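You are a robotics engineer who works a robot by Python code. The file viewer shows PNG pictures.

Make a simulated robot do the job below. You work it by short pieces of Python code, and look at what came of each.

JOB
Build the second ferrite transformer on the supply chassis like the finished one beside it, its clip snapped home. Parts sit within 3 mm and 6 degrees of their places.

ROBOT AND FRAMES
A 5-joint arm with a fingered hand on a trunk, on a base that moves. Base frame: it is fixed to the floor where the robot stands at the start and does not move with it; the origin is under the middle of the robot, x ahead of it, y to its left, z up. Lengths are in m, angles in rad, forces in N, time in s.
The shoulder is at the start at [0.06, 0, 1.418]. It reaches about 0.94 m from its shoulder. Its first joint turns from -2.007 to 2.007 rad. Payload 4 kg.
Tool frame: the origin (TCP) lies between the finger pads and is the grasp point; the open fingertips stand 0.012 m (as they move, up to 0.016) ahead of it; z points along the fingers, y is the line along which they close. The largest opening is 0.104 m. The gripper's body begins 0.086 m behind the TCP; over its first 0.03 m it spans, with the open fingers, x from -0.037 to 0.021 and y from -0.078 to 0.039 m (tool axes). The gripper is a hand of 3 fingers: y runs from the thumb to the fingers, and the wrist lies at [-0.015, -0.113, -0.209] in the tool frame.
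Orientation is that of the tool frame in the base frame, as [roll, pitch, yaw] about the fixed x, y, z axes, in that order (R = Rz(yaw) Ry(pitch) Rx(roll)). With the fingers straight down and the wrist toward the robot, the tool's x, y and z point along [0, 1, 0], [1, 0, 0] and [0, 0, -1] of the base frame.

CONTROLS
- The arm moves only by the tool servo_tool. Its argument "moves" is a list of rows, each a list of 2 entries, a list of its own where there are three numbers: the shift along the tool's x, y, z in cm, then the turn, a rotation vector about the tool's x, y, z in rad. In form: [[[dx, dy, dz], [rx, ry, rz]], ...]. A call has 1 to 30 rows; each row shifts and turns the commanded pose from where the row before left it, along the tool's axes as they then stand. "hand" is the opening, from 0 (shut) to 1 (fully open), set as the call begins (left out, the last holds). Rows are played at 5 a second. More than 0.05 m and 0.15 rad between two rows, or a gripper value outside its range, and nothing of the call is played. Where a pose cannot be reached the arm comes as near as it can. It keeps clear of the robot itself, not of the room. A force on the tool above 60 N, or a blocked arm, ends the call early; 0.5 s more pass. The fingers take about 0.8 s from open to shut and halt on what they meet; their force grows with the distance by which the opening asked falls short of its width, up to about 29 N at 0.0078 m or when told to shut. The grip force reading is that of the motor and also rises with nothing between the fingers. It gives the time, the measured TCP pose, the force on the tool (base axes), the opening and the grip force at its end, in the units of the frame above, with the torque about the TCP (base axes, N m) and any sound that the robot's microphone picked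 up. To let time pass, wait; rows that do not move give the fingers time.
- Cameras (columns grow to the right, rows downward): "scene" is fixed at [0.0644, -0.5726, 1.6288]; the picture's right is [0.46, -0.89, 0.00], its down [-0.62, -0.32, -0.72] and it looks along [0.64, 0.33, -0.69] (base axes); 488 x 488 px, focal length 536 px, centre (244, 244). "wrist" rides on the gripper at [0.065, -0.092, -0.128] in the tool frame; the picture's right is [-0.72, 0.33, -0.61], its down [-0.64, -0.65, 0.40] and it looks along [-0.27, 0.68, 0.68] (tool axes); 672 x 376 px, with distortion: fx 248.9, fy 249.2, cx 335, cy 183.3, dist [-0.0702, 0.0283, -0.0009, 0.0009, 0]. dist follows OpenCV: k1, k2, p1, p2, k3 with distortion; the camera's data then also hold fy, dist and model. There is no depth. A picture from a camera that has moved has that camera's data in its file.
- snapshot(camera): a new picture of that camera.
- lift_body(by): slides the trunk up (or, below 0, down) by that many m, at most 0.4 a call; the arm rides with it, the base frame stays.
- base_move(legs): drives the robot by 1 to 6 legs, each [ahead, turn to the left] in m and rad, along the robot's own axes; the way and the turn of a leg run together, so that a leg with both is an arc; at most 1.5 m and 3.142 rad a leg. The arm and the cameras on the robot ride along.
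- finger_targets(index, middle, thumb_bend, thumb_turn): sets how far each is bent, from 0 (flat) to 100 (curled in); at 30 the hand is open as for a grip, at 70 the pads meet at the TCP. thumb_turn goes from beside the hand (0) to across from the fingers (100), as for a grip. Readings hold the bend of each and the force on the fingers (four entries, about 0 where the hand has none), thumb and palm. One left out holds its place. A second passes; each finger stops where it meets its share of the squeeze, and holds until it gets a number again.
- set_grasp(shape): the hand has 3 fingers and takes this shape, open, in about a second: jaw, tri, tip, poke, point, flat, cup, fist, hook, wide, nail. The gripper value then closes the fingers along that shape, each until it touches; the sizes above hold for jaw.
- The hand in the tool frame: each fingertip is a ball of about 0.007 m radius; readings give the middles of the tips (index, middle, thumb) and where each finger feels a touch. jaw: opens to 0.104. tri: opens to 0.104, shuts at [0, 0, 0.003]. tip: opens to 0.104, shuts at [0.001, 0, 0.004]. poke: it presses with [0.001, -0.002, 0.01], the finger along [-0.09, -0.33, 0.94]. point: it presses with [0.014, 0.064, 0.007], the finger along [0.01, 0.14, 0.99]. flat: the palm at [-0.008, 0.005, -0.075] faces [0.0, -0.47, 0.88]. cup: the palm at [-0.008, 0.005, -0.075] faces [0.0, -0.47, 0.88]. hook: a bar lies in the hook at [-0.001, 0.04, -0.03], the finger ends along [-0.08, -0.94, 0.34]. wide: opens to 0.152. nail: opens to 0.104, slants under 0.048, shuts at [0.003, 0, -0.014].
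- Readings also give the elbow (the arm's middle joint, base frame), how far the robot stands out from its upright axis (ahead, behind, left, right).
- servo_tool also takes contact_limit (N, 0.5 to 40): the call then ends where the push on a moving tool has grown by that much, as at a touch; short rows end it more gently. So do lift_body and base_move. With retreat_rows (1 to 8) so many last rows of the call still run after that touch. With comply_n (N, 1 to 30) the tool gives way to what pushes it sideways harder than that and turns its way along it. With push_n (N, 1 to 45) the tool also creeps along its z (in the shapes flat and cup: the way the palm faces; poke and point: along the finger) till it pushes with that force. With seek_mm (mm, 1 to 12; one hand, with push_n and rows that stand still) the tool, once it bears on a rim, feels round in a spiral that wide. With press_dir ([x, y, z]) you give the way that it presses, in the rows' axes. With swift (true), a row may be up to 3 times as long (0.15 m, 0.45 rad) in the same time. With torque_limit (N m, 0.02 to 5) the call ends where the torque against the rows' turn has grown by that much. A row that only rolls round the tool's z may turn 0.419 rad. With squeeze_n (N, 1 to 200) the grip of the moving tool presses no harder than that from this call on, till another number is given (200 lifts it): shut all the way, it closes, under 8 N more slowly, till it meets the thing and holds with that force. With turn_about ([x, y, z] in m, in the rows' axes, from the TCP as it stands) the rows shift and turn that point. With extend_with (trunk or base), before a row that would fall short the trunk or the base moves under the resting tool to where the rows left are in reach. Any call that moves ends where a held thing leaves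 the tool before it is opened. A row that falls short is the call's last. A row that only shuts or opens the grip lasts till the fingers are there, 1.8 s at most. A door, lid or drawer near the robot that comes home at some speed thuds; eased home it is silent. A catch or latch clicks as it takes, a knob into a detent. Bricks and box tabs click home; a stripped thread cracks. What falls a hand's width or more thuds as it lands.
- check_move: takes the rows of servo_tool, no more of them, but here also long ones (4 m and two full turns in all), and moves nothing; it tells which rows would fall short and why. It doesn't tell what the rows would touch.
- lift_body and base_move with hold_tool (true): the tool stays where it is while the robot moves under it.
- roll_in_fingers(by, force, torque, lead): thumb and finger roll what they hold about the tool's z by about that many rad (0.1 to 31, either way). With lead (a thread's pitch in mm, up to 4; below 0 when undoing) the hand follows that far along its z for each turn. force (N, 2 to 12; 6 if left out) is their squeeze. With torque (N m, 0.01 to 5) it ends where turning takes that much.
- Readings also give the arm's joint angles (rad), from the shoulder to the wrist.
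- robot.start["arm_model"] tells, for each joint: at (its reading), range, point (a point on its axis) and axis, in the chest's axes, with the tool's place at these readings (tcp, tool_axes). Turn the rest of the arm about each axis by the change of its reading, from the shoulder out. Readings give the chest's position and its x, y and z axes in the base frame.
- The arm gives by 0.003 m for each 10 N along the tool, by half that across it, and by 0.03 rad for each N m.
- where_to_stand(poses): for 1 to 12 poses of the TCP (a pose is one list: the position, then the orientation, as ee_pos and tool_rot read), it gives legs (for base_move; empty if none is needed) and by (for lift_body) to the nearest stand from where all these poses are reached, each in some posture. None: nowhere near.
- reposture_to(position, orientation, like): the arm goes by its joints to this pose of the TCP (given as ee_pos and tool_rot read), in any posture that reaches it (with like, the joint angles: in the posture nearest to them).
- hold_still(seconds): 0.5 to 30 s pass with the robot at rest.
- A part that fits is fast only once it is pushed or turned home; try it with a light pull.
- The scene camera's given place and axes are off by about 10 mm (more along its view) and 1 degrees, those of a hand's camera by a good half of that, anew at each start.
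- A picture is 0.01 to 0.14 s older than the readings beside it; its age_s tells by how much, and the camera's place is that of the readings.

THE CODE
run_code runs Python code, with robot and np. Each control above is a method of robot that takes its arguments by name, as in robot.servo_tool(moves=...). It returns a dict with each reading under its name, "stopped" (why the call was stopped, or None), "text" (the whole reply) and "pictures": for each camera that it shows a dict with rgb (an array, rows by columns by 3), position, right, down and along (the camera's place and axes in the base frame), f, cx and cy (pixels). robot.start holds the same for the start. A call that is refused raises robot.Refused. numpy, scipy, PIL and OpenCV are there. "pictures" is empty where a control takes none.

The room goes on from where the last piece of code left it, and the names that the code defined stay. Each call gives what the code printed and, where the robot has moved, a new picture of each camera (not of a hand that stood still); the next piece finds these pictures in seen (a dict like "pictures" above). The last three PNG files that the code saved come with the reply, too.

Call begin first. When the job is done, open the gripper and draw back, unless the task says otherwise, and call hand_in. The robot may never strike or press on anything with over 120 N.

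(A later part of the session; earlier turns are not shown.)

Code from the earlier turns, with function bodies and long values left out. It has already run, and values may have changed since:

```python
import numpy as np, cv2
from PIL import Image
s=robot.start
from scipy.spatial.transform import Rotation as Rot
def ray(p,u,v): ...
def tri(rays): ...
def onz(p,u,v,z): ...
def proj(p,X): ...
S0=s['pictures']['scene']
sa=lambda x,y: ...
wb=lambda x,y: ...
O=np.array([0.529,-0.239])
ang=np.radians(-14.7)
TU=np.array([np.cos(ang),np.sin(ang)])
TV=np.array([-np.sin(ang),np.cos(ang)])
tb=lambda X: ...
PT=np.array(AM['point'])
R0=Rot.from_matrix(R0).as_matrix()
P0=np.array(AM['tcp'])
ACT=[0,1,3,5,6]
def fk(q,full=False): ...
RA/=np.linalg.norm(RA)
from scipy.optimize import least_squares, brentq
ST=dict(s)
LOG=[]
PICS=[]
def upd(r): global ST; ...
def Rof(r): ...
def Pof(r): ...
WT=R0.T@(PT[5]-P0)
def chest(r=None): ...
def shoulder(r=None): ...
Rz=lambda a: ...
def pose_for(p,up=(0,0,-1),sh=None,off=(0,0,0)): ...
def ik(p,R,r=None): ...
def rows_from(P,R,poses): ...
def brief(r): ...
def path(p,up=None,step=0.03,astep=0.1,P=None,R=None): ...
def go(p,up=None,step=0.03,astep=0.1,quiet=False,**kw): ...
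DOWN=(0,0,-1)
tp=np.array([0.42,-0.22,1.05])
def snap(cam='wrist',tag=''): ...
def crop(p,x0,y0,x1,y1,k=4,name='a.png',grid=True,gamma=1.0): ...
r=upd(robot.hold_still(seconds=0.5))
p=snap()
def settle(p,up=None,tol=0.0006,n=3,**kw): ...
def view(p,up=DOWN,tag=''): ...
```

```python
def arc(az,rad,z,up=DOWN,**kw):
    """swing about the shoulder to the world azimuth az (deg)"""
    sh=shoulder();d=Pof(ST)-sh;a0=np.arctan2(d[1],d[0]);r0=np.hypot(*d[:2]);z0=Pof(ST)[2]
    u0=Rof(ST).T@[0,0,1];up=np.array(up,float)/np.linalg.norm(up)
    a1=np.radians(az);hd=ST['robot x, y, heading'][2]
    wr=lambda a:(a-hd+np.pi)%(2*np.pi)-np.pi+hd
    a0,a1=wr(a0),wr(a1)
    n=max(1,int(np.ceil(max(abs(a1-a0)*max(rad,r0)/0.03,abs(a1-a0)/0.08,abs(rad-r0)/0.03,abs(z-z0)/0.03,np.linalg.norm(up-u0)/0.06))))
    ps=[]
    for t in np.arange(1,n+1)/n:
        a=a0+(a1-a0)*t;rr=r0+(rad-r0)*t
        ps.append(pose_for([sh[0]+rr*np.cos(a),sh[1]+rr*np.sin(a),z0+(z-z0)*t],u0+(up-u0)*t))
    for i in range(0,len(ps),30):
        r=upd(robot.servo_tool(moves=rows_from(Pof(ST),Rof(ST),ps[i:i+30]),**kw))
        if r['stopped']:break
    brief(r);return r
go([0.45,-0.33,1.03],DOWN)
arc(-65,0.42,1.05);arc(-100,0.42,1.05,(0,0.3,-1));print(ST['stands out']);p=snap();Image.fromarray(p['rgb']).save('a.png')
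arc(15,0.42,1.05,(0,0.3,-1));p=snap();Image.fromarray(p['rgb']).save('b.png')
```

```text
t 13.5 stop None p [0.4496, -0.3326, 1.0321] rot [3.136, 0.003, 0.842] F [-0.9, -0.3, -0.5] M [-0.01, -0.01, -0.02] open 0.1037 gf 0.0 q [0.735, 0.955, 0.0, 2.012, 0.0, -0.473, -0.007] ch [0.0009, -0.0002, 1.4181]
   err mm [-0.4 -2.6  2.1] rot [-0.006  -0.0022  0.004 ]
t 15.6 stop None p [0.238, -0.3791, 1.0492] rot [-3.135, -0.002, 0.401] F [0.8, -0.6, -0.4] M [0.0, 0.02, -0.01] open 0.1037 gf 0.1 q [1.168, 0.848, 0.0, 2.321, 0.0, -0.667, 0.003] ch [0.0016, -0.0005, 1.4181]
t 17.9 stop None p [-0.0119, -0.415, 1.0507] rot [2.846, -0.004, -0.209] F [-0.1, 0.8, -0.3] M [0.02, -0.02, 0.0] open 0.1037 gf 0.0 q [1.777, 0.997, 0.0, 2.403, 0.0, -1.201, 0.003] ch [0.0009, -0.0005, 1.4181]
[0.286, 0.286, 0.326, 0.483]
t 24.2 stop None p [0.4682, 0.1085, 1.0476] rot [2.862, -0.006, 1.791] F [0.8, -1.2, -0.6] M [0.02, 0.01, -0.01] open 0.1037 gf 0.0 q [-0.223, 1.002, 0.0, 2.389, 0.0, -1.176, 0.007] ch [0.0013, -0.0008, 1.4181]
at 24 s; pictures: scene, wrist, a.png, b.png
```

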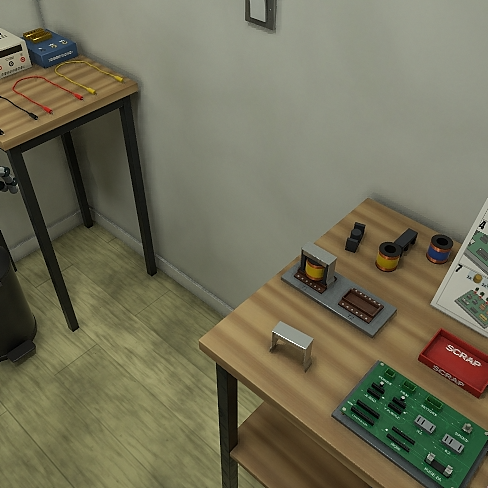

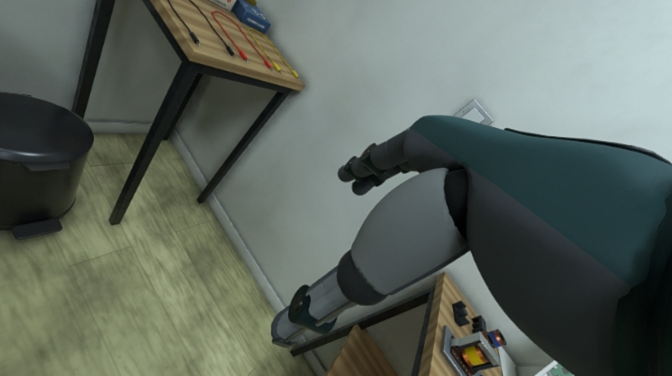

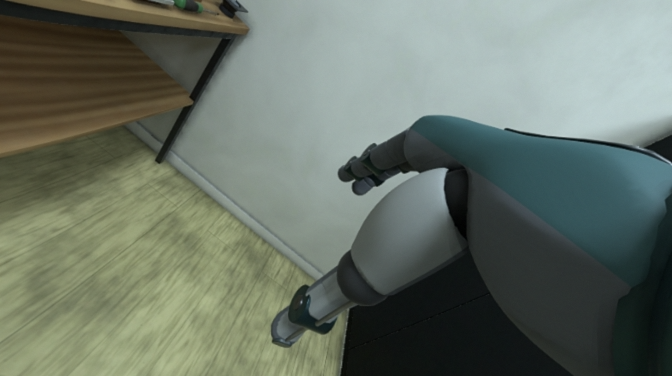

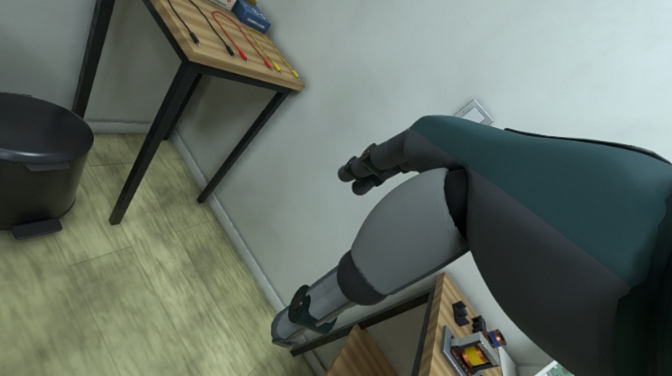

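```python
pa,pb=PICS[5],PICS[6]
for n,(p,u,v) in dict(cab1=(pa,350,308),cab2=(pa,342,374),leg=(pa,158,162),wall=(pa,250,232),bin1=(pb,60,230),bin2=(pb,15,237),bin3=(pb,76,200),leg2=(pb,115,223),leg1=(pb,200,202),sk=(pb,240,275),tleg=(pb,293,353)).items():
    X=onz(p,u,v,0);print(n,X,tb(X))
print(tb(onz(pb,305,84,.845)),tb(onz(pb,188,57,.845)))
print(tb(onz(S0,25,362,0)),tb(onz(S0,37,335,0)))
```

```text
cab1 [-1.1397 -1.0499  0.    ] [-1.4083 -1.2078]
cab2 [-1.0431 -0.6659  0.    ] [-1.4124 -0.8118]
leg [ 0.2639 -1.39    0.    ] [ 0.0357 -1.1806]
wall [-0.3348 -1.2543  0.    ] [-0.5779 -1.2013]
bin1 [0.724  0.6132 0.    ] [-0.0277  0.8738]
bin2 [0.6404 0.6464 0.    ] [-0.1169  0.8847]
bin3 [0.8219 0.7015 0.    ] [0.0447 0.984 ]
leg2 [0.8609 0.5517 0.    ] [0.1204 0.849 ]
leg1 [1.2264 0.4544 0.    ] [0.4986 0.8477]
sk [1.097  0.0335 0.    ] [0.4803 0.4078]
tleg [ 1.0001 -0.4102  0.    ] [ 0.4991 -0.046 ]
[0.5505 0.8346] [0.0654 0.7984]
[-0.0892  0.8644] [0.0046 0.9362]
at 24 s; pictures: none, as the robot has not moved
```

```python
def wt(U,V): return O+U*TU+V*TV
def wt3(U,V,z): return np.r_[wt(U,V),z]
def base():
    x,y,h=ST['robot x, y, heading'];return tb([x,y]),np.degrees(h-ang)
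def drive(legs,**kw):
    r=upd(robot.base_move(legs=[[float(a),float(b)] for a,b in legs],**kw));print('base',base(),'stop',r['stopped'],'p',r['ee_pos'],'out',r['stands out']);return r
def turn_to(deg):
    d=(deg-base()[1]+180)%360-180
    return drive([[0,np.radians(d)]])
arc(0,0.42,1.05)
turn_to(-90)
drive([[base()[0][1]+0.24,0]])
turn_to(0)
drive([[-0.365-base()[0][0],0]])
print(ST['text'])
```

```text
t 25.8 stop None p [0.483, -0.0014, 1.0485] rot [3.133, 0.005, 1.536] F [-0.6, 0.2, -0.2] M [0.02, -0.05, 0.01] open 0.1037 gf 0.1 q [0.038, 0.852, 0.0, 2.316, 0.0, -0.681, -0.007] ch [0.0011, 0.0001, 1.4181]
base (array([-0.5748,  0.0941]), np.float64(-89.92209339088832)) stop None p [-0.1238, -0.4675, 1.0497] out [0.559, 0.286, 0.326, 0.326]
base (array([-0.573 , -0.2386]), np.float64(-89.86479761137524)) stop None p [-0.2051, -0.792, 1.0501] out [0.559, 0.286, 0.326, 0.326]
base (array([-0.5732, -0.2372]), np.float64(1.407379152964899)) stop None p [0.3864, -0.438, 1.0514] out [0.559, 0.286, 0.326, 0.326]
base (array([-0.3652, -0.2324]), np.float64(1.0063086963733239)) stop None p [0.5843, -0.4892, 1.0491] out [0.56, 0.286, 0.326, 0.326]
time: 39.2
ee_pos: [0.5843, -0.4892, 1.0491]
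tool_rot: [3.134, 0.003, 1.296]
force: [-0.1, -0.1, 0.4]
moment: [-0.02, 0.02, 0.01]
opening: 0.1037
grasp_force: 0.1
shape: jaw
bend: [30.0, 30.0, 30.0, 97.0]
finger forces: [0.1, 0.0, 0.0, 0.1, 0.0, 0.1]
fingertips: [[0.0059, 0.0579, 0.0025], [-0.0115, 0.0579, 0.0036], [-0.0002, -0.0588, 0.0017]]
joint angles: [0.038, 0.848, 0.0, 2.316, 0.0, -0.677, -0.007]
elbow: [0.4386, -0.4649, 1.6157]
trunk travel left (down, up): [-0.931, 0.059]
robot x, y, heading: [0.1168, -0.3711, -0.239]
stands out: [0.56, 0.286, 0.326, 0.326]
chest position: [0.1154, -0.3723, 1.4177]
chest axes: [[0.971, -0.239, -0.0008], [0.239, 0.971, -0.0001], [0.0008, -0.0001, 1.0]]
at 39 s; pictures: scene, wrist
```

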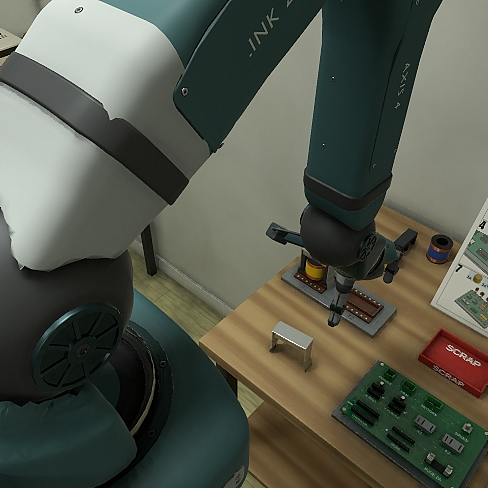

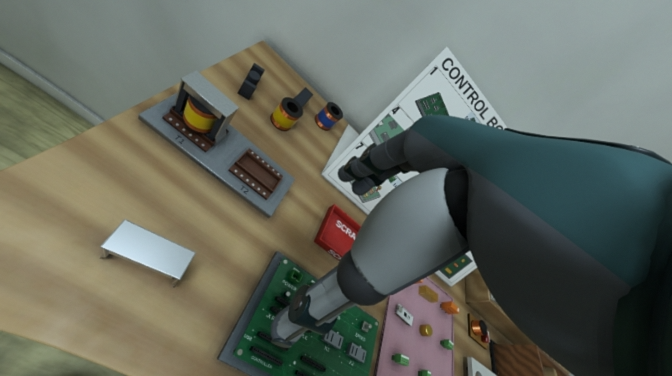

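```python
snap(tag='B0')
r=upd(robot.lift_body(by=-0.2,hold_tool=True));brief(r)
view(wt3(0.20,-0.19,0.97),DOWN)
view(wt3(0.235,-0.19,0.915),DOWN)
view(wt3(0.33,-0.17,0.96),DOWN)
for i,n in zip((8,9,10),'abc'):
    Image.fromarray(cv2.resize(PICS[i]['rgb'],None,fx=2,fy=2,interpolation=cv2.INTER_CUBIC)).save(n+'.png')
```

```text
t 42.6 stop None p [0.5834, -0.4888, 1.051] rot [3.132, 0.002, 1.296] F [0.5, 0.1, 0.2] M [-0.03, 0.02, 0.03] open 0.1037 gf 0.0 q [0.038, 0.176, 0.0, 2.435, 0.0, -0.122, -0.007] ch [0.1147, -0.3712, 1.22]
8 [0.6735, -0.4741, 0.9698] [-3.138, -0.002, 1.366] [-0.038, 0.565, 0.0, 2.142, 0.0, -0.206, 0.003] None
9 [0.7095, -0.4821, 0.9145] [3.137, 0.0, 1.363] [-0.037, 0.766, 0.0, 1.988, 0.0, -0.262, 0.002] None
10 [0.8046, -0.4873, 0.9614] [-3.14, 0.0, 1.389] [-0.058, 0.824, 0.0, 1.635, 0.0, 0.038, -0.002] None
at 48 s; pictures: scene, wrist, a.png, b.png, c.png
```

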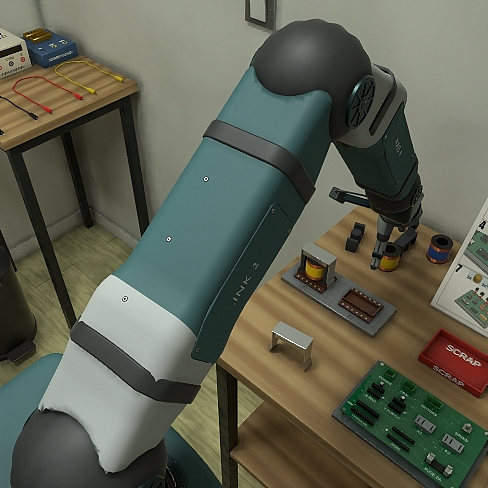

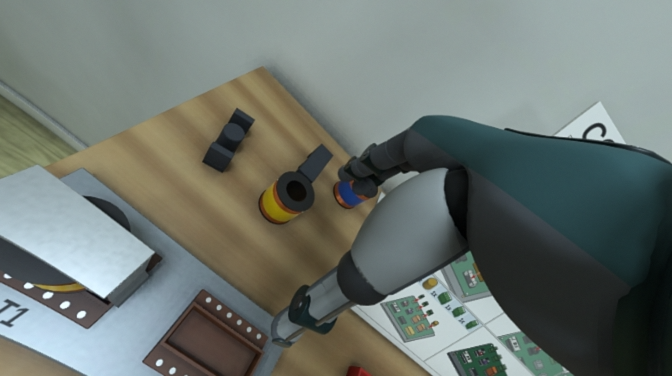

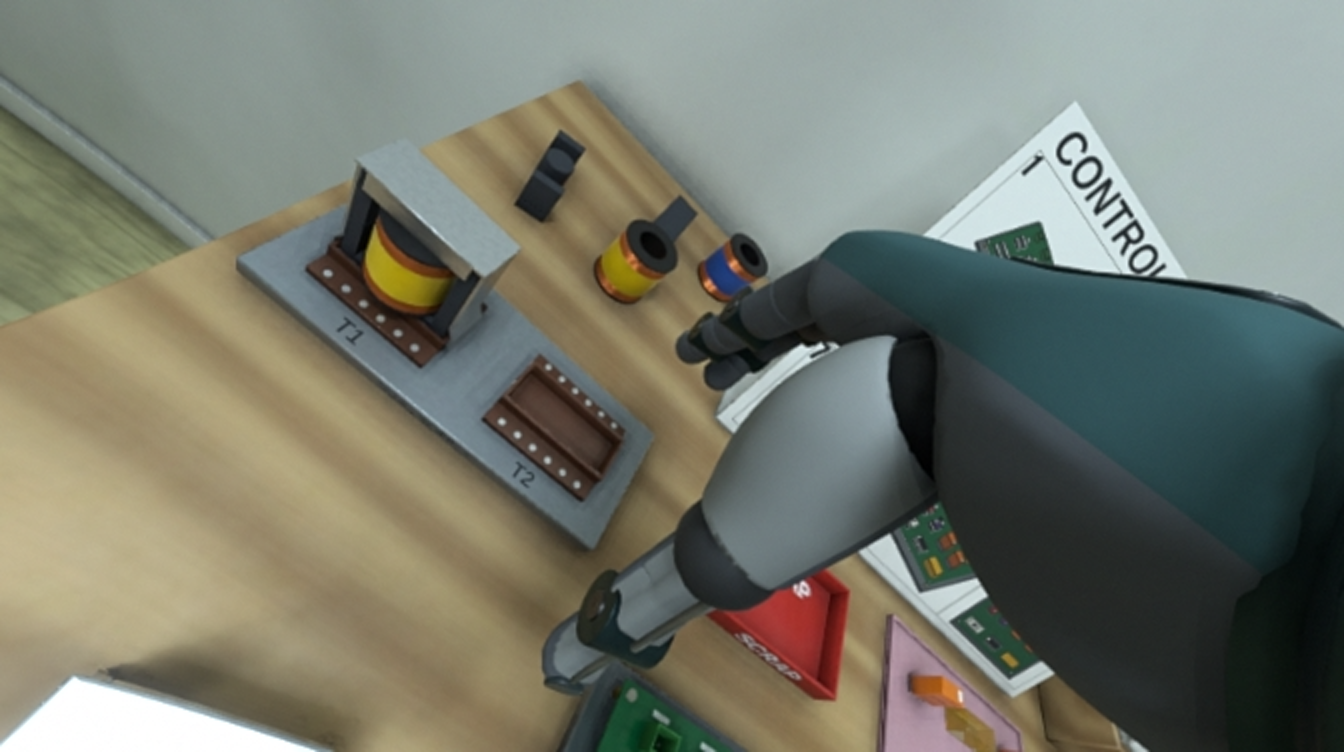

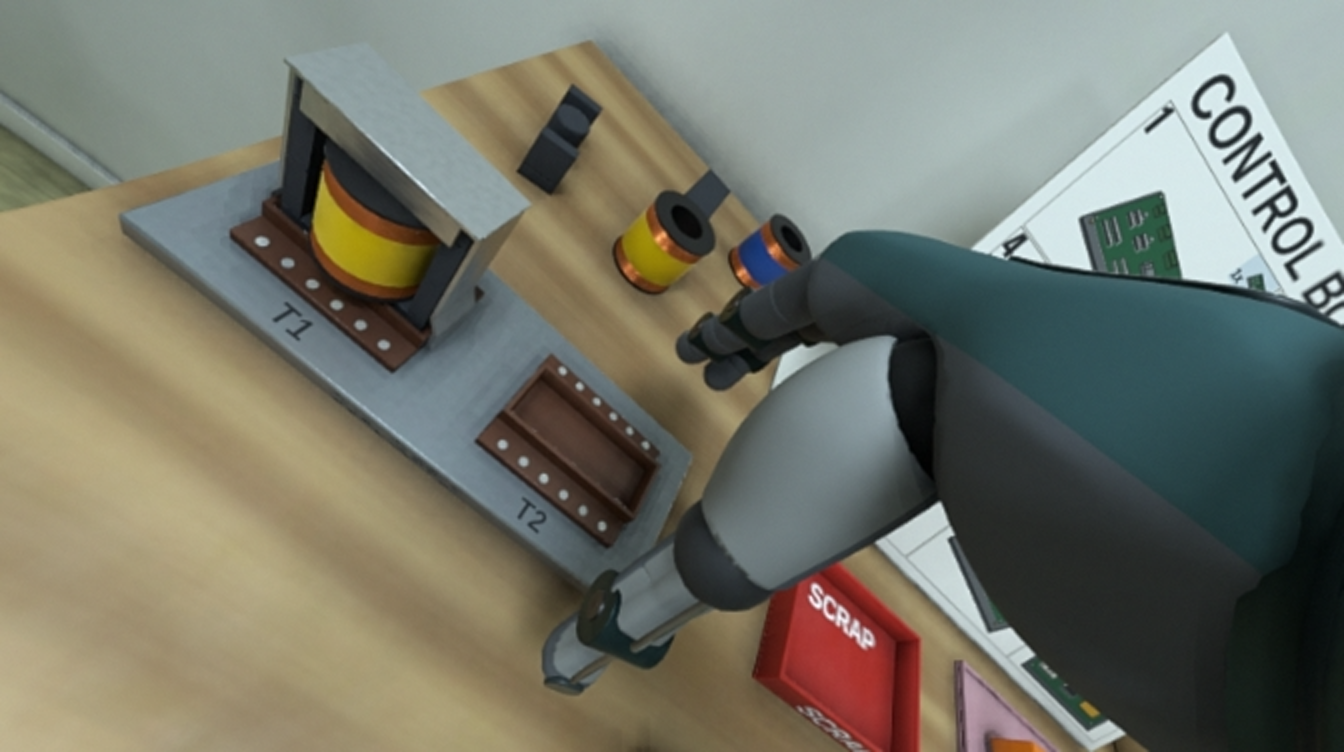

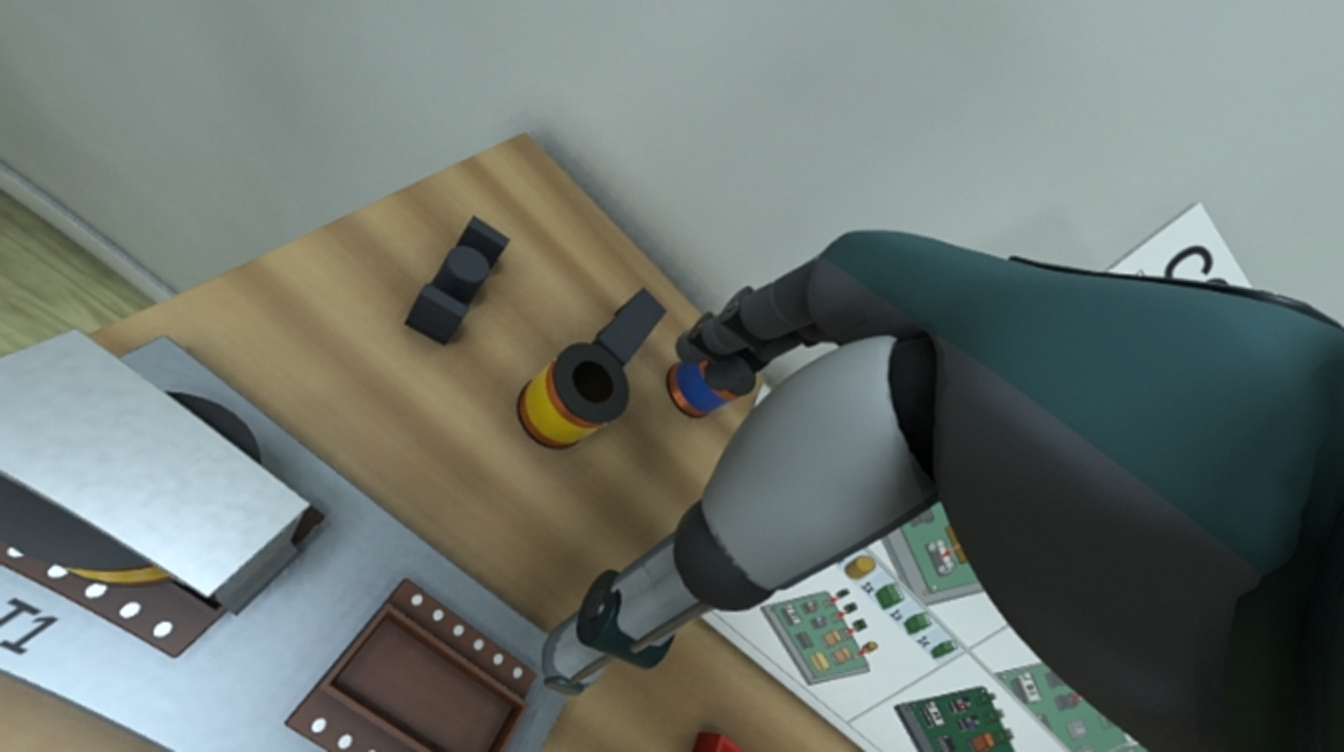

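```python
view(wt3(0.40,-0.085,0.95),DOWN)
view(wt3(0.36,-0.10,0.97),(0.45,0,-1))
view(wt3(0.22,-0.19,0.97),(0.45,0,-1))
view(wt3(0.22,-0.19,0.97),(-0.45,0,-1))
view(wt3(0.22,-0.19,0.97),(0,-0.35,-1))
view(wt3(0.24,-0.19,0.97),(0,0.35,-1))
def sheet(idx,name,cols=2):
    ims=[PICS[i]['rgb'].copy() for i in idx]
    for i,im in zip(idx,ims): cv2.putText(im,str(i),(620,360),0,0.8,(255,255,0),2)
    while len(ims)%cols: ims.append(ims[0]*0)
    Image.fromarray(np.vstack([np.hstack(ims[i:i+cols]) for i in range(0,len(ims),cols)])).save(name)
sheet(range(11,17),'a.png')
```

```text
11 [0.8942, -0.422, 0.9468] [3.141, -0.001, 1.497] [-0.169, 1.047, 0.0, 1.222, 0.0, 0.227, 0.002] None
12 [0.8516, -0.4276, 0.9718] [3.141, -0.418, 0.968] [-0.133, 0.866, 0.0, 1.606, 0.0, -0.082, 0.635] None
13 [0.6922, -0.4782, 0.9706] [-3.141, -0.422, 0.836] [-0.003, 0.607, 0.0, 2.187, 0.0, -0.407, 0.641] None
14 [0.6945, -0.4796, 0.969] [3.14, 0.421, 1.907] [-0.084, 0.6, 0.0, 2.138, 0.0, -0.353, -0.637] None
15 [0.6955, -0.4764, 0.9707] [-2.806, -0.002, 1.368] [-0.04, 0.677, 0.0, 1.796, 0.0, 0.36, 0.005] None
16 [0.7092, -0.4852, 0.9694] [2.807, 0.004, 1.364] [-0.033, 0.672, 0.0, 2.201, 0.0, -0.709, -0.003] None
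at 63 s; pictures: scene, wrist, a.png
```

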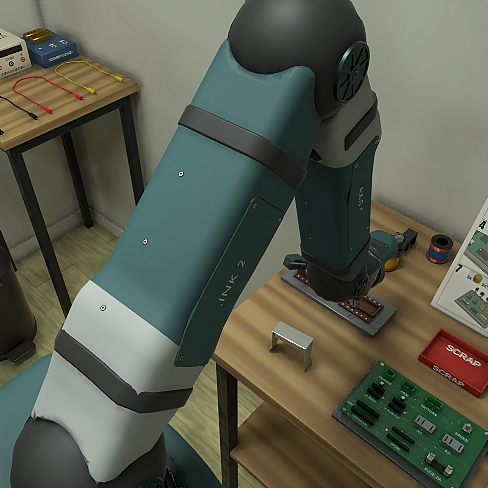

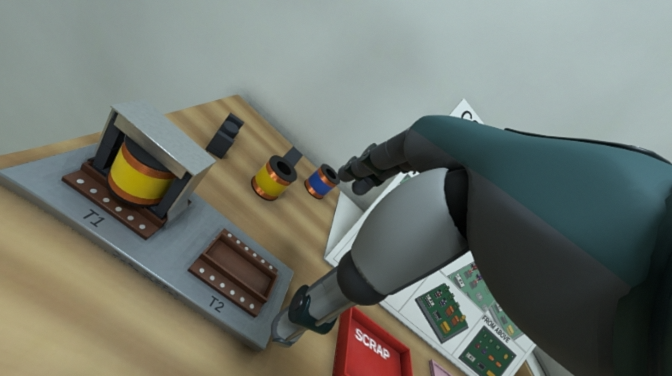

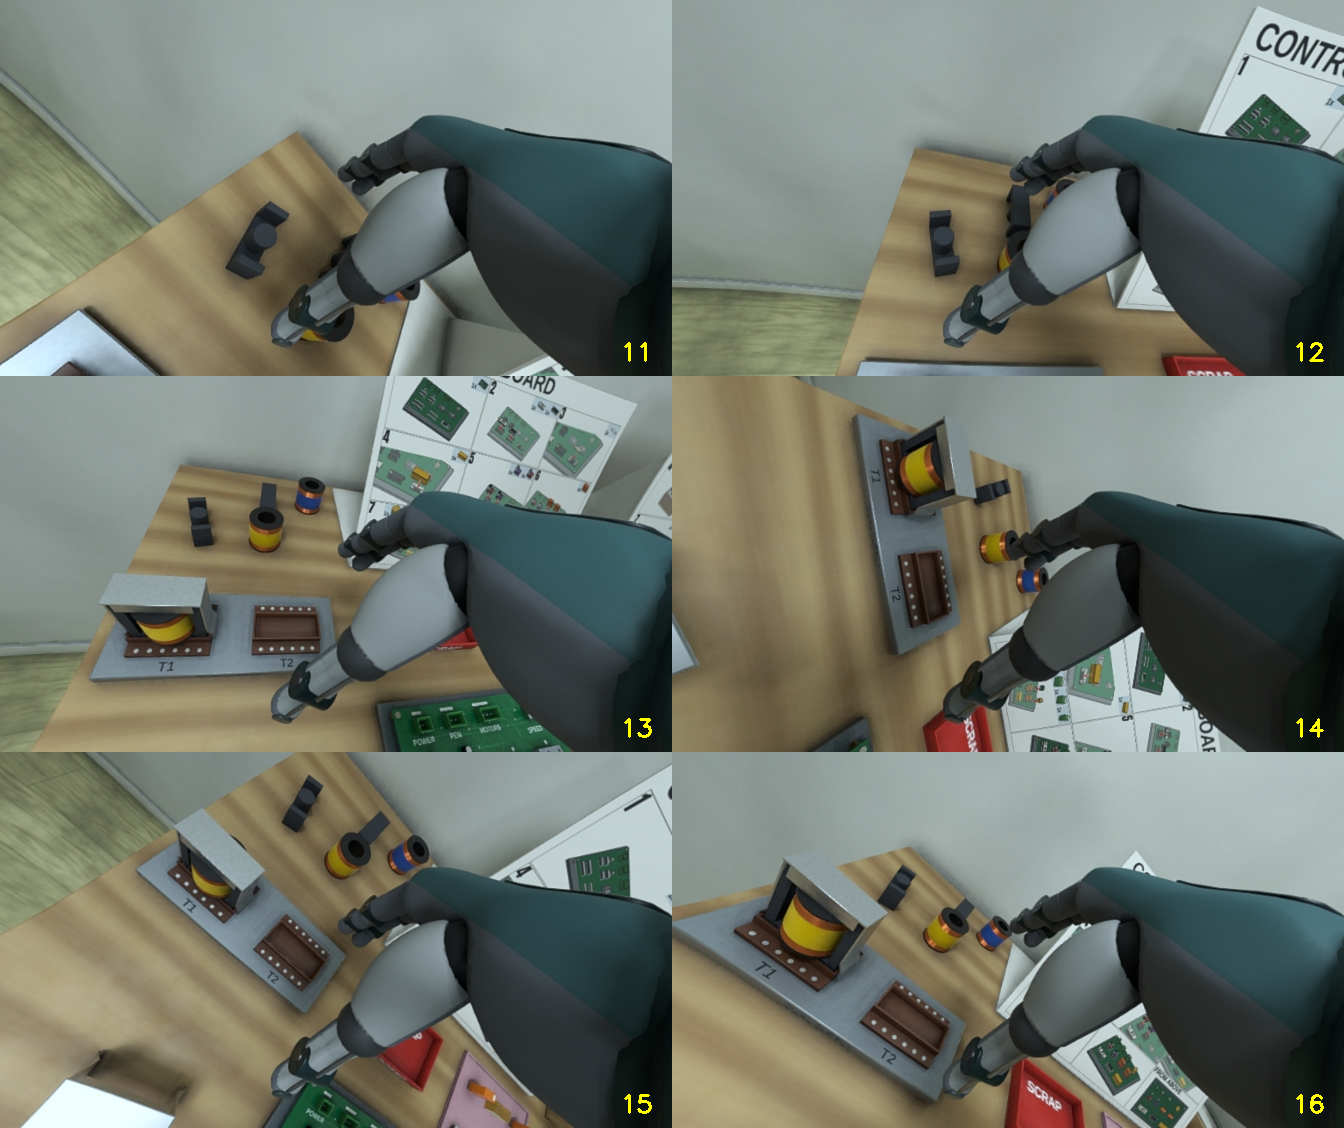

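```python
from scipy import ndimage as ndi
def blobs(p):
    g=p['rgb'].astype(float)[:,:,1:].mean(2)
    d=ndi.gaussian_filter(g,1.0)-ndi.gaussian_filter(g,2.5)
    m=(d==ndi.maximum_filter(d,5))&(d>4)
    out=[]
    for y,x in zip(*np.nonzero(m)):
        if 4<y<371 and 4<x<667:
            dx=(d[y,x-1]-d[y,x+1])/(2*(d[y,x-1]-2*d[y,x]+d[y,x+1]));dy=(d[y-1,x]-d[y+1,x])/(2*(d[y-1,x]-2*d[y,x]+d[y+1,x]))
            out.append((x+dx,y+dy,d[y,x]))
    return np.array(out)
p9=PICS[9];p13=PICS[13]
for a,b in [((251,222),(259,646-376)),((301,262.5),(314,647-376)),((281,185.5),(263,608-376)),((131,121),(136,651-376)),((192,172.5),(200,650-376))]:
    X,e=tri([ray(p9,*a),ray(p13,*b)]);print(X,tb(X),e)
p=PICS[9];CP0=p['R'].T@(p['position']-p['P']);CR0=p['R'].T@np.array([p['right'],p['down'],p['along']]).T
CPs=[q['R'].T@(q['position']-q['P']) for q in PICS];CRs=[q['R'].T@np.array([q['right'],q['down'],q['along']]).T for q in PICS]
CP0=np.mean(CPs,0);CR0=Rot.from_matrix(CRs).mean().as_matrix();print(CP0,np.std(CPs,0),CR0)
```

```text
[ 0.7201 -0.4418  0.8547] [ 0.2363 -0.1477] [0.0017352787756736955, 0.0017352787756737512]
[ 0.7048 -0.4953  0.8552] [ 0.235  -0.2033] [0.00019303262822352912, 0.0001930326282235697]
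[ 0.7598 -0.4531  0.8609] [ 0.2775 -0.1485] [0.0001631644852781469, 0.00016316448527816933]
[ 0.7426 -0.337   0.8617] [ 0.2314 -0.0406] [6.668146401320117e-05, 6.668146401301049e-05]
[ 0.7293 -0.3875  0.8621] [ 0.2314 -0.0928] [7.258753451358934e-05, 7.258753451365463e-05]
[ 0.0642 -0.092  -0.1274] [0.0008 0.001  0.0008] [[-0.7192 -0.6407 -0.2688]
 [ 0.3262 -0.6529  0.6836]
 [-0.6135  0.404   0.6785]]
at 63 s; pictures: none, as the robot has not moved
```

```python
CPn=np.array([0.065,-0.092,-0.128])
for i,q in enumerate(PICS):
    Rc=np.array([q['right'],q['down'],q['along']]).T
    Rt=Rc@CR0.T;Pt=q['position']-Rt@CP0
    c,A=chest(q['st']);pp,RR=fk(q['st']['joint angles']);Pf=c+A@pp;Rf=A@RR
    print(i,'read-cam',np.round(1e3*(q['P']-Pt),1),np.round(1e3*Rot.from_matrix(q['R']@Rt.T).as_rotvec(),1),' fk-cam',np.round(1e3*(Pf-Pt),1),np.round(1e3*Rot.from_matrix(Rf@Rt.T).as_rotvec(),1),'fk-read',np.round(1e3*(Pf-q['P']),1))
r=robot.snapshot(camera='wrist');print(r['text'])
```

```text
0 read-cam [ 0.2 -0.7 -0.2] [ 0.2 -1.5  0.8]  fk-cam [ 1.  -2.5  0.6] [-1.9 -2.5 -0.4] fk-read [ 0.8 -1.8  0.8]
1 read-cam [-3.  -0.3  2.2] [-1.3  2.1  0.7]  fk-cam [-0.2 -1.3  1.4] [-1.5  2.1  1. ] fk-read [ 2.9 -1.  -0.8]
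2 read-cam [ 0.5  0.3 -0.6] [ 0.6  0.1 -0.9]  fk-cam [ 0.8 -0.1  0. ] [ 0.5 -0.  -0.1] fk-read [ 0.4 -0.4  0.6]
3 read-cam [ 0.  -0.7 -0.1] [-0.3 -0.6 -2.8]  fk-cam [ 1.5 -1.1 -0.5] [ 1.   0.8 -1.1] fk-read [ 1.4 -0.4 -0.4]
4 read-cam [-0.4  0.6 -1.3] [ 1.8  0.3 -0.9]  fk-cam [ 1.1  0.3 -0.1] [-0.4  1.   1.8] fk-read [ 1.5 -0.3  1.2]
5 read-cam [-0.9  0.7 -0.4] [1.5 0.2 1. ]  fk-cam [0.7 0.5 0.6] [0.7 1.8 2. ] fk-read [ 1.6 -0.2  1.1]
6 read-cam [ 1.   1.1 -0.3] [1.  0.5 0.9]  fk-cam [ 2.   0.1 -0.8] [ 1.1 -0.5 -0.6] fk-read [ 1.  -1.  -0.6]
7 read-cam [-1.  -0.8 -0. ] [-0.4 -1.1 -0.7]  fk-cam [-0.4 -0.9  1.1] [-1.8 -1.   0.3] fk-read [ 0.6 -0.1  1.1]
8 read-cam [-0.9  0.3 -0.4] [ 1.3 -0.6 -0.1]  fk-cam [0.3 0.8 0.9] [ 1.3  1.  -1. ] fk-read [1.1 0.5 1.4]
9 read-cam [-0.3 -0.3 -0. ] [-1.3 -0.1 -3. ]  fk-cam [0.3 0.2 1.3] [-0.   0.6 -1.1] fk-read [0.6 0.6 1.3]
10 read-cam [-0.2  0.7  0.2] [-0.1 -1.9  0.8]  fk-cam [0.8 0.4 1.2] [-1.5 -2.   1. ] fk-read [ 1.  -0.4  1. ]
11 read-cam [ 2.3  0.8 -0.4] [-0.5 -0.1  0.1]  fk-cam [ 2.2 -0.   1.9] [-0.3  0.7  0. ] fk-read [-0.1 -0.8  2.3]
12 read-cam [0.6 0.8 0.5] [ 1.8 -0.3 -0. ]  fk-cam [0.4 2.2 0. ] [1.5 1.5 1.2] fk-read [-0.2  1.4 -0.4]
13 read-cam [-0.2  0.9 -0.2] [ 0.4 -0.6  1.6]  fk-cam [0.7 0.2 0. ] [-0.  -0.9 -0. ] fk-read [ 0.9 -0.7  0.2]
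14 read-cam [ 0.  -0.5 -0.2] [-1.2  0.  -0.3]  fk-cam [1.  0.7 0.2] [-0.3 -1.2  0.5] fk-read [1.  1.2 0.5]
15 read-cam [2.1 1.2 0.8] [0.2 0.1 2.5]  fk-cam [ 0.6  0.3 -0.1] [-0.   1.9 -0.8] fk-read [-1.5 -0.9 -0.9]
16 read-cam [ 0.5 -0.6  1.4] [-0.9 -0.5  0.8]  fk-cam [ 1.5 -0.2  0.2] [1.  2.  0.9] fk-read [ 1.   0.4 -1.2]
taken
at 63 s; pictures: none, as the robot has not moved
```

```python
CP0=np.array([0.0645,-0.092,-0.1277])
def toolpose(q):
    Rc=np.array([q['right'],q['down'],q['along']]).T
    Rt=Rot.from_matrix(Rc@CR0.T).as_matrix();Pt=q['position']-Rt@CP0
    c,A=chest(q['st']);pp,RR=fk(q['st']['joint angles']);Pf=c+A@pp-chest(q['st'])[1]@np.array([0.0007,0,0.0004]);Rf=A@RR
    return (Pt+Pf+q['P'])/3,Rot.from_matrix([Rt,Rf,q['R']]).mean().as_matrix()
HE=np.zeros(6)
def cam(q,he=None,d=None):
    he=HE if he is None else he
    if 'Pm' not in q: q['Pm'],q['Rm']=toolpose(q)
    P,R=q['Pm'],q['Rm']
    d=q.get('d') if d is None else d
    if d is not None: P=P+d[:3];R=Rot.from_rotvec(d[3:]).as_matrix()@R
    Rc=R@Rot.from_rotvec(he[3:]).as_matrix()@CR0
    return dict(position=P+R@(CP0+he[:3]),right=Rc[:,0],down=Rc[:,1],along=Rc[:,2],f=q['f'],fy=q['fy'],cx=q['cx'],cy=q['cy'],dist=q['dist'],P=P,R=R)
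# chassis params: x,y,z,yaw(of U axis), pitch, halfrow, T1 offset
def pins(c):
    L=[]
    for t in (0,c[6]):
        for sgn in (-1,1):
            for k in range(6): L.append([sgn*c[5],t+(k-2.5)*c[4],0])
    return np.array(L)@Rz(c[3]).T+c[:3]
CH=np.r_[wt(0.255,-0.1745),0.86,ang,0.0105,0.021,0.108]
def match(q,ch,rad=8,tol=1.5,he=None):
    if 'bl' not in q: q['bl']=blobs(q)
    B=q['bl'];B=B[B[:,2]>5];uv=proj(cam(q,he),pins(ch));out=[]
    for grp in (range(0,12),range(12,24)):
        grp=np.array(grp);best=(0,)
        for dx in np.arange(-rad,rad+.1,.5):
            for dy in np.arange(-rad,rad+.1,.5):
                D=np.linalg.norm((uv[grp]+[dx,dy])[:,None]-B[None,:,:2],axis=2).min(1)
                sc=np.exp(-(D/tol)**2).sum()-0.002*(dx*dx+dy*dy)
                if sc>best[0]:best=(sc,dx,dy)
        if best[0]<2.5: continue
        for k in grp:
            if 18<=k: continue
            D=np.linalg.norm(B[:,:2]-uv[k]-best[1:],axis=1);j=D.argmin()
            if D[j]<tol*1.3: out.append((k,B[j,0],B[j,1]))
    return np.array(out).reshape(-1,3)
def ba(idx,M,ch0,he0):
    def f(x):
        he=x[:6];ch=x[6:13];res=[he[:3]/0.006,he[3:]/0.012];X=pins(ch);sb=x[13:16]
        res.append(sb/np.array([.003,.003,.003]))
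        for n,i in enumerate(idx):
            d=x[16+6*n:22+6*n];res+=[d[:3]/0.0006,d[3:]/0.001]
            dd=d.copy()
            if i<7: dd[:3]+=sb
            if len(M[i]): res.append(((proj(cam(PICS[i],he,dd),X[M[i][:,0].astype(int)])-M[i][:,1:])/0.2).ravel())
        return np.concatenate(res)
    o=least_squares(f,np.r_[he0,ch0,np.zeros(3+6*len(idx))],loss='soft_l1',x_scale=0.001);return o
idx=[0,1,2,3,4,7,8,9,10,13,14,15,16]
M={i:match(PICS[i],CH,6,2.0) for i in idx};print({i:len(m) for i,m in M.items()})
o=ba(idx,M,CH,HE);print(o.x[:16],o.cost)
ims=[]
for i in idx:
    q=PICS[i];uv=proj(cam(q),pins(CH));c=uv[:18].mean(0).astype(int);x0=int(np.clip(c[0]-130,0,412));y0=int(np.clip(c[1]-90,0,196))
    im=crop(q,x0,y0,x0+260,y0+180,2,None,False)
    for u,v in uv[:18]: cv2.circle(im,(int((u-x0+.5)*2),int((v-y0+.5)*2)),1,(255,0,0),-1)
    for k,u,v in M[i]: cv2.putText(im,str(int(k)),(int((u-x0+.5)*2),int((v-y0+.5)*2)),0,0.35,(0,255,0),1)
    ims.append(im)
ims+= [ims[0]*0]*2
Image.fromarray(np.vstack([np.hstack(ims[i:i+3]) for i in range(0,15,3)])).save('a.png')
```

```text
{0: 18, 1: 18, 2: 18, 3: 12, 4: 12, 7: 18, 8: 18, 9: 12, 10: 6, 13: 12, 14: 18, 15: 12, 16: 12}
[-0.0027  0.0033  0.0039 -0.007  -0.0019 -0.004   0.7309 -0.4726  0.8664 -0.2526  0.01    0.0219  0.1038 -0.0007  0.     -0.0002] 42.19138259888645
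at 63 s; pictures: a.png
```

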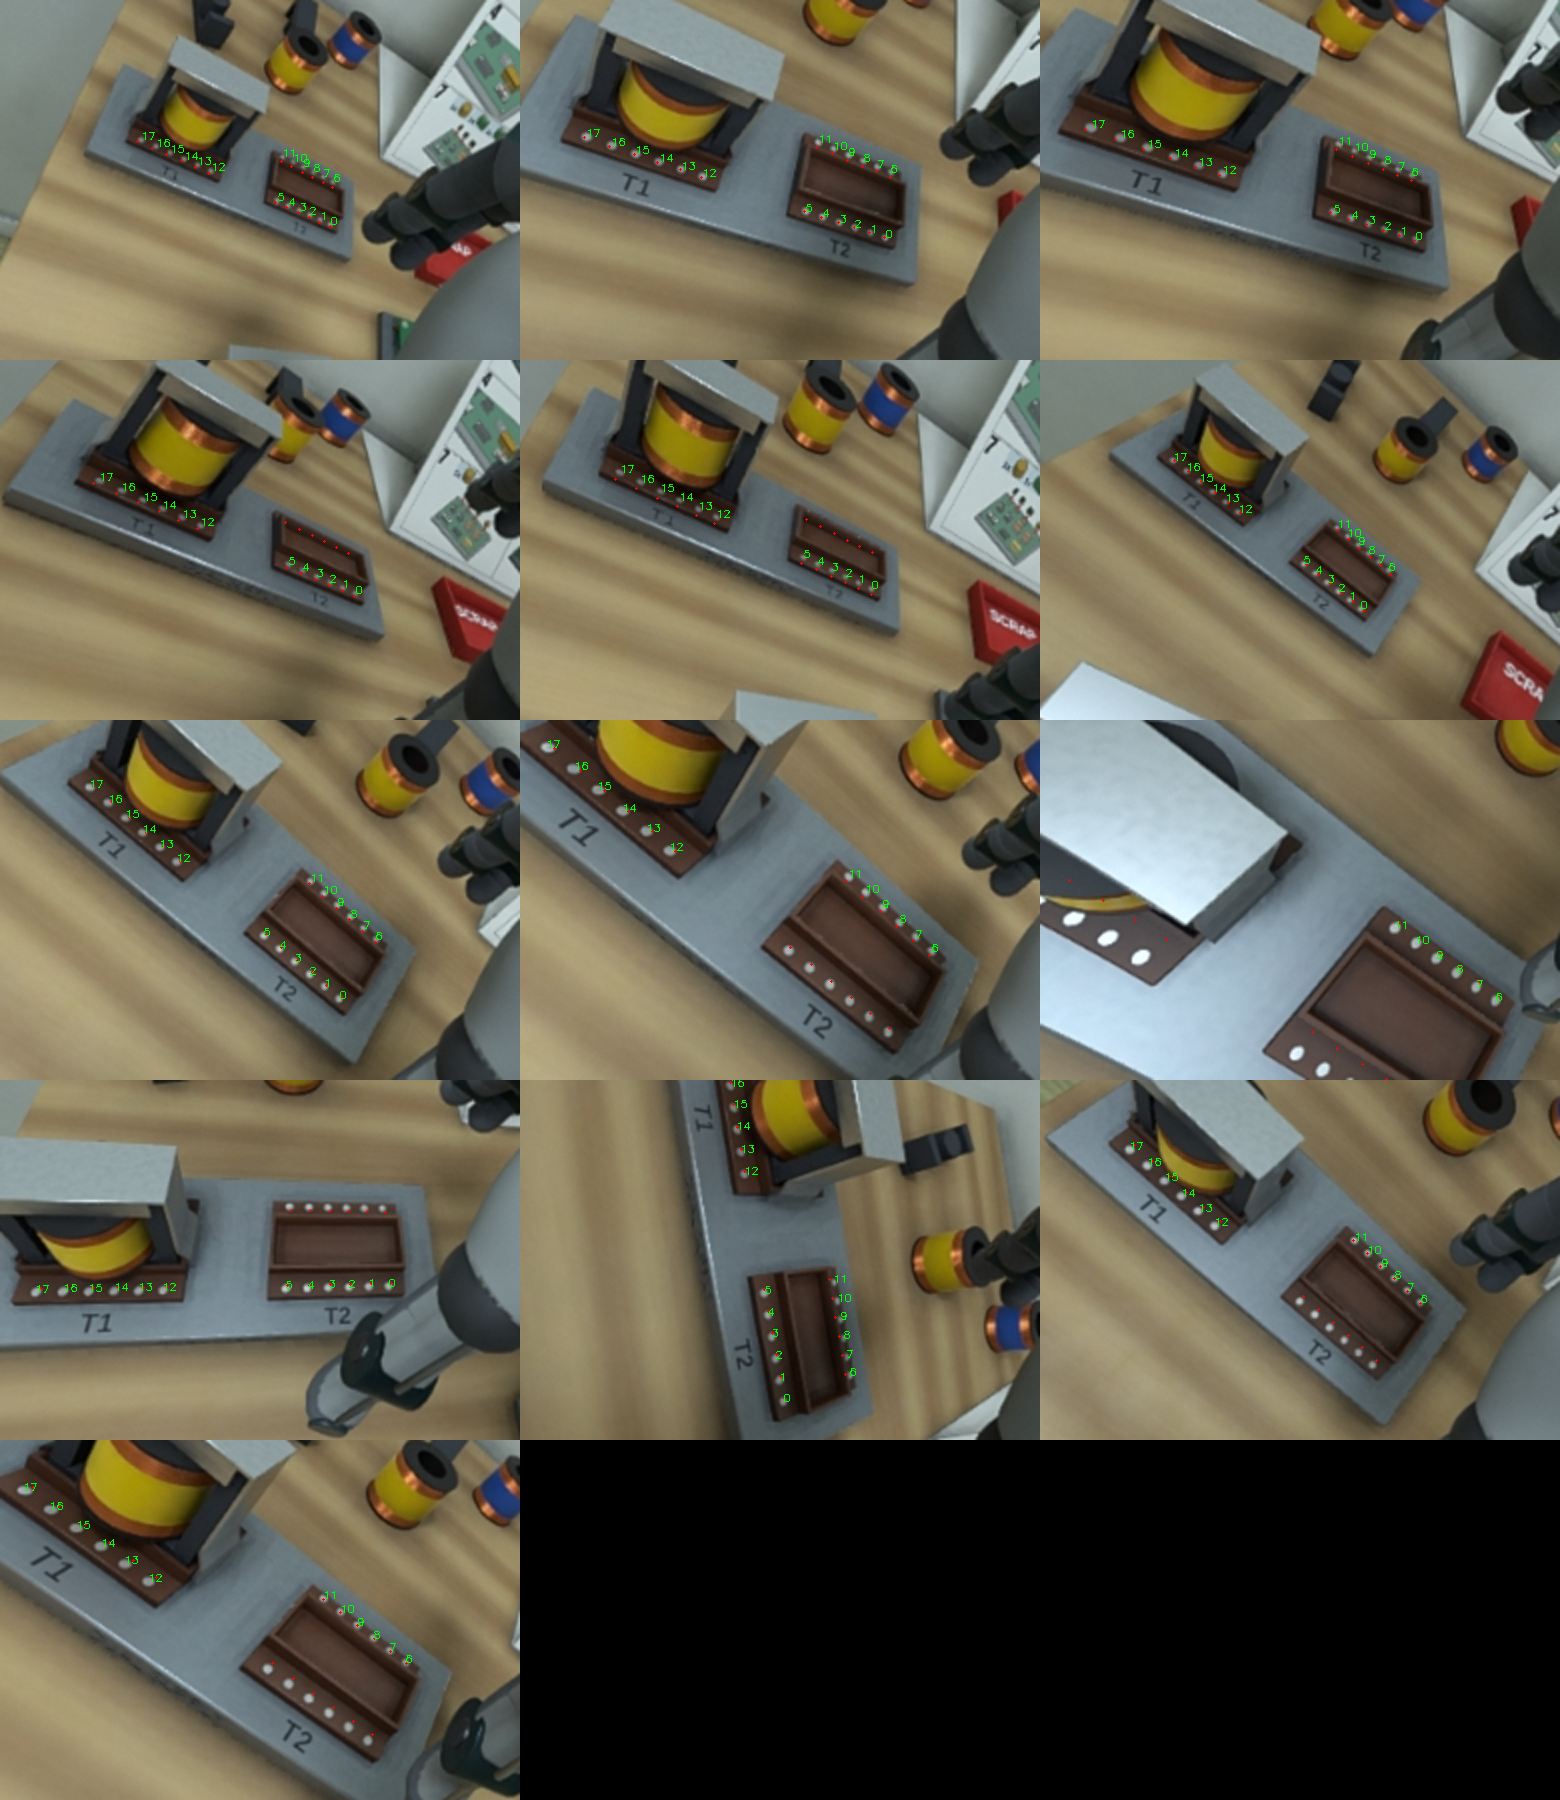

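```python
HE=o.x[:6].copy();CH=o.x[6:13].copy()
M={i:match(PICS[i],CH,3,1.2) for i in idx};print({i:len(m) for i,m in M.items()})
o=ba(idx,M,CH,HE);print(o.x[:16],o.cost)
C=np.linalg.inv(o.jac.T@o.jac);print(np.sqrt(np.diag(C))[:16]*1e3)
HE=o.x[:6].copy();CH=o.x[6:13].copy()
for n,i in enumerate(idx):
    d=o.x[16+6*n:22+6*n].copy()
    if i<7:d[:3]+=o.x[13:16]
    PICS[i]['d']=d
    e=proj(cam(PICS[i]),pins(CH)[M[i][:,0].astype(int)])-M[i][:,1:]
    print(i,np.round(d*1e3,1),np.sqrt((e**2).mean()).round(2))
def draw(q,segs,box,k=6,name='a.png',gamma=1.0,col=(255,0,0),im=None):
    x0,y0,x1,y1=box
    if im is None: im=crop(q,x0,y0,x1,y1,k,None,True,gamma)
    c=cam(q) if 'dist' in q else q
    for S in segs:
        uv=(proj(c,np.array(S))-[x0,y0]+.5)*k-.5
        cv2.polylines(im,[np.round(uv*16).astype(np.int32)],False,col,1,cv2.LINE_AA,4)
    if name: Image.fromarray(im).save(name)
    return im
def sphere(c,X,r):
    d=X-c['position'];D=np.linalg.norm(d);d/=D;a=np.cross(d,[0,0,1.]);a/=np.linalg.norm(a);b=np.cross(d,a)
    return [X+r*(a*np.cos(t)+b*np.sin(t)) for t in np.linspace(0,2*np.pi,40)]
q=PICS[8];c=cam(q)
draw(q,[sphere(c,c['P']+c['R']@np.array(t),0.007) for t in q['st']['fingertips']],(255,150,395,360),5,gamma=0.7);
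crop(PICS[9],220,160,345,290,8,'b.png',gamma=0.7);crop(PICS[14],170,30,310,160,8,'c.png',gamma=0.7);
```

```text
{0: 18, 1: 18, 2: 18, 3: 12, 4: 12, 7: 18, 8: 18, 9: 18, 10: 13, 13: 18, 14: 18, 15: 18, 16: 18}
[-0.0027  0.0031  0.0041 -0.0081 -0.0021 -0.0041  0.7309 -0.4726  0.8665 -0.2521  0.01    0.0219  0.1037 -0.0007  0.0001 -0.0002] 73.9996399983354
[0.8558 0.9768 1.1157 1.6741 1.2233 2.4909 0.9635 0.767  1.132  2.6371 0.035  0.0807 0.3542 0.5839 0.681  0.4789]
0 [-0.8 -0.2 -0.7  0.7  0.6 -1.3] 0.13
1 [-0.7 -0.  -0.3 -0.2 -0.1  0.6] 0.07
2 [-0.8  0.6  0.1 -0.2  0.2  0.1] 0.08
3 [-0.3 -0.  -0.4  0.3 -0.1 -0.2] 0.06
4 [-0.8  0.1  0.2  0.3 -0.3 -0.3] 0.08
7 [-0.5 -0.3  0.5 -0.3 -0.   0.3] 0.06
8 [ 0.1 -0.3 -0.2 -0.2 -0.2  0. ] 0.08
9 [ 0.1 -0.1  0.2 -0.1 -0.2  0.1] 0.15
10 [-0.5 -0.9 -1.9 -0.   0.  -4. ] 0.49
13 [ 0.1  0.8 -0.1  0.2  0.   0.3] 0.09
14 [-0.3  0.7 -0.1  0.1  0.4  0.3] 0.1
15 [ 0.4  0.   0.2 -0.  -0.2  0.3] 0.05
16 [ 0.8  0.1  0.3 -0.6 -0.5  0.5] 0.11
at 63 s; pictures: a.png, b.png, c.png
```

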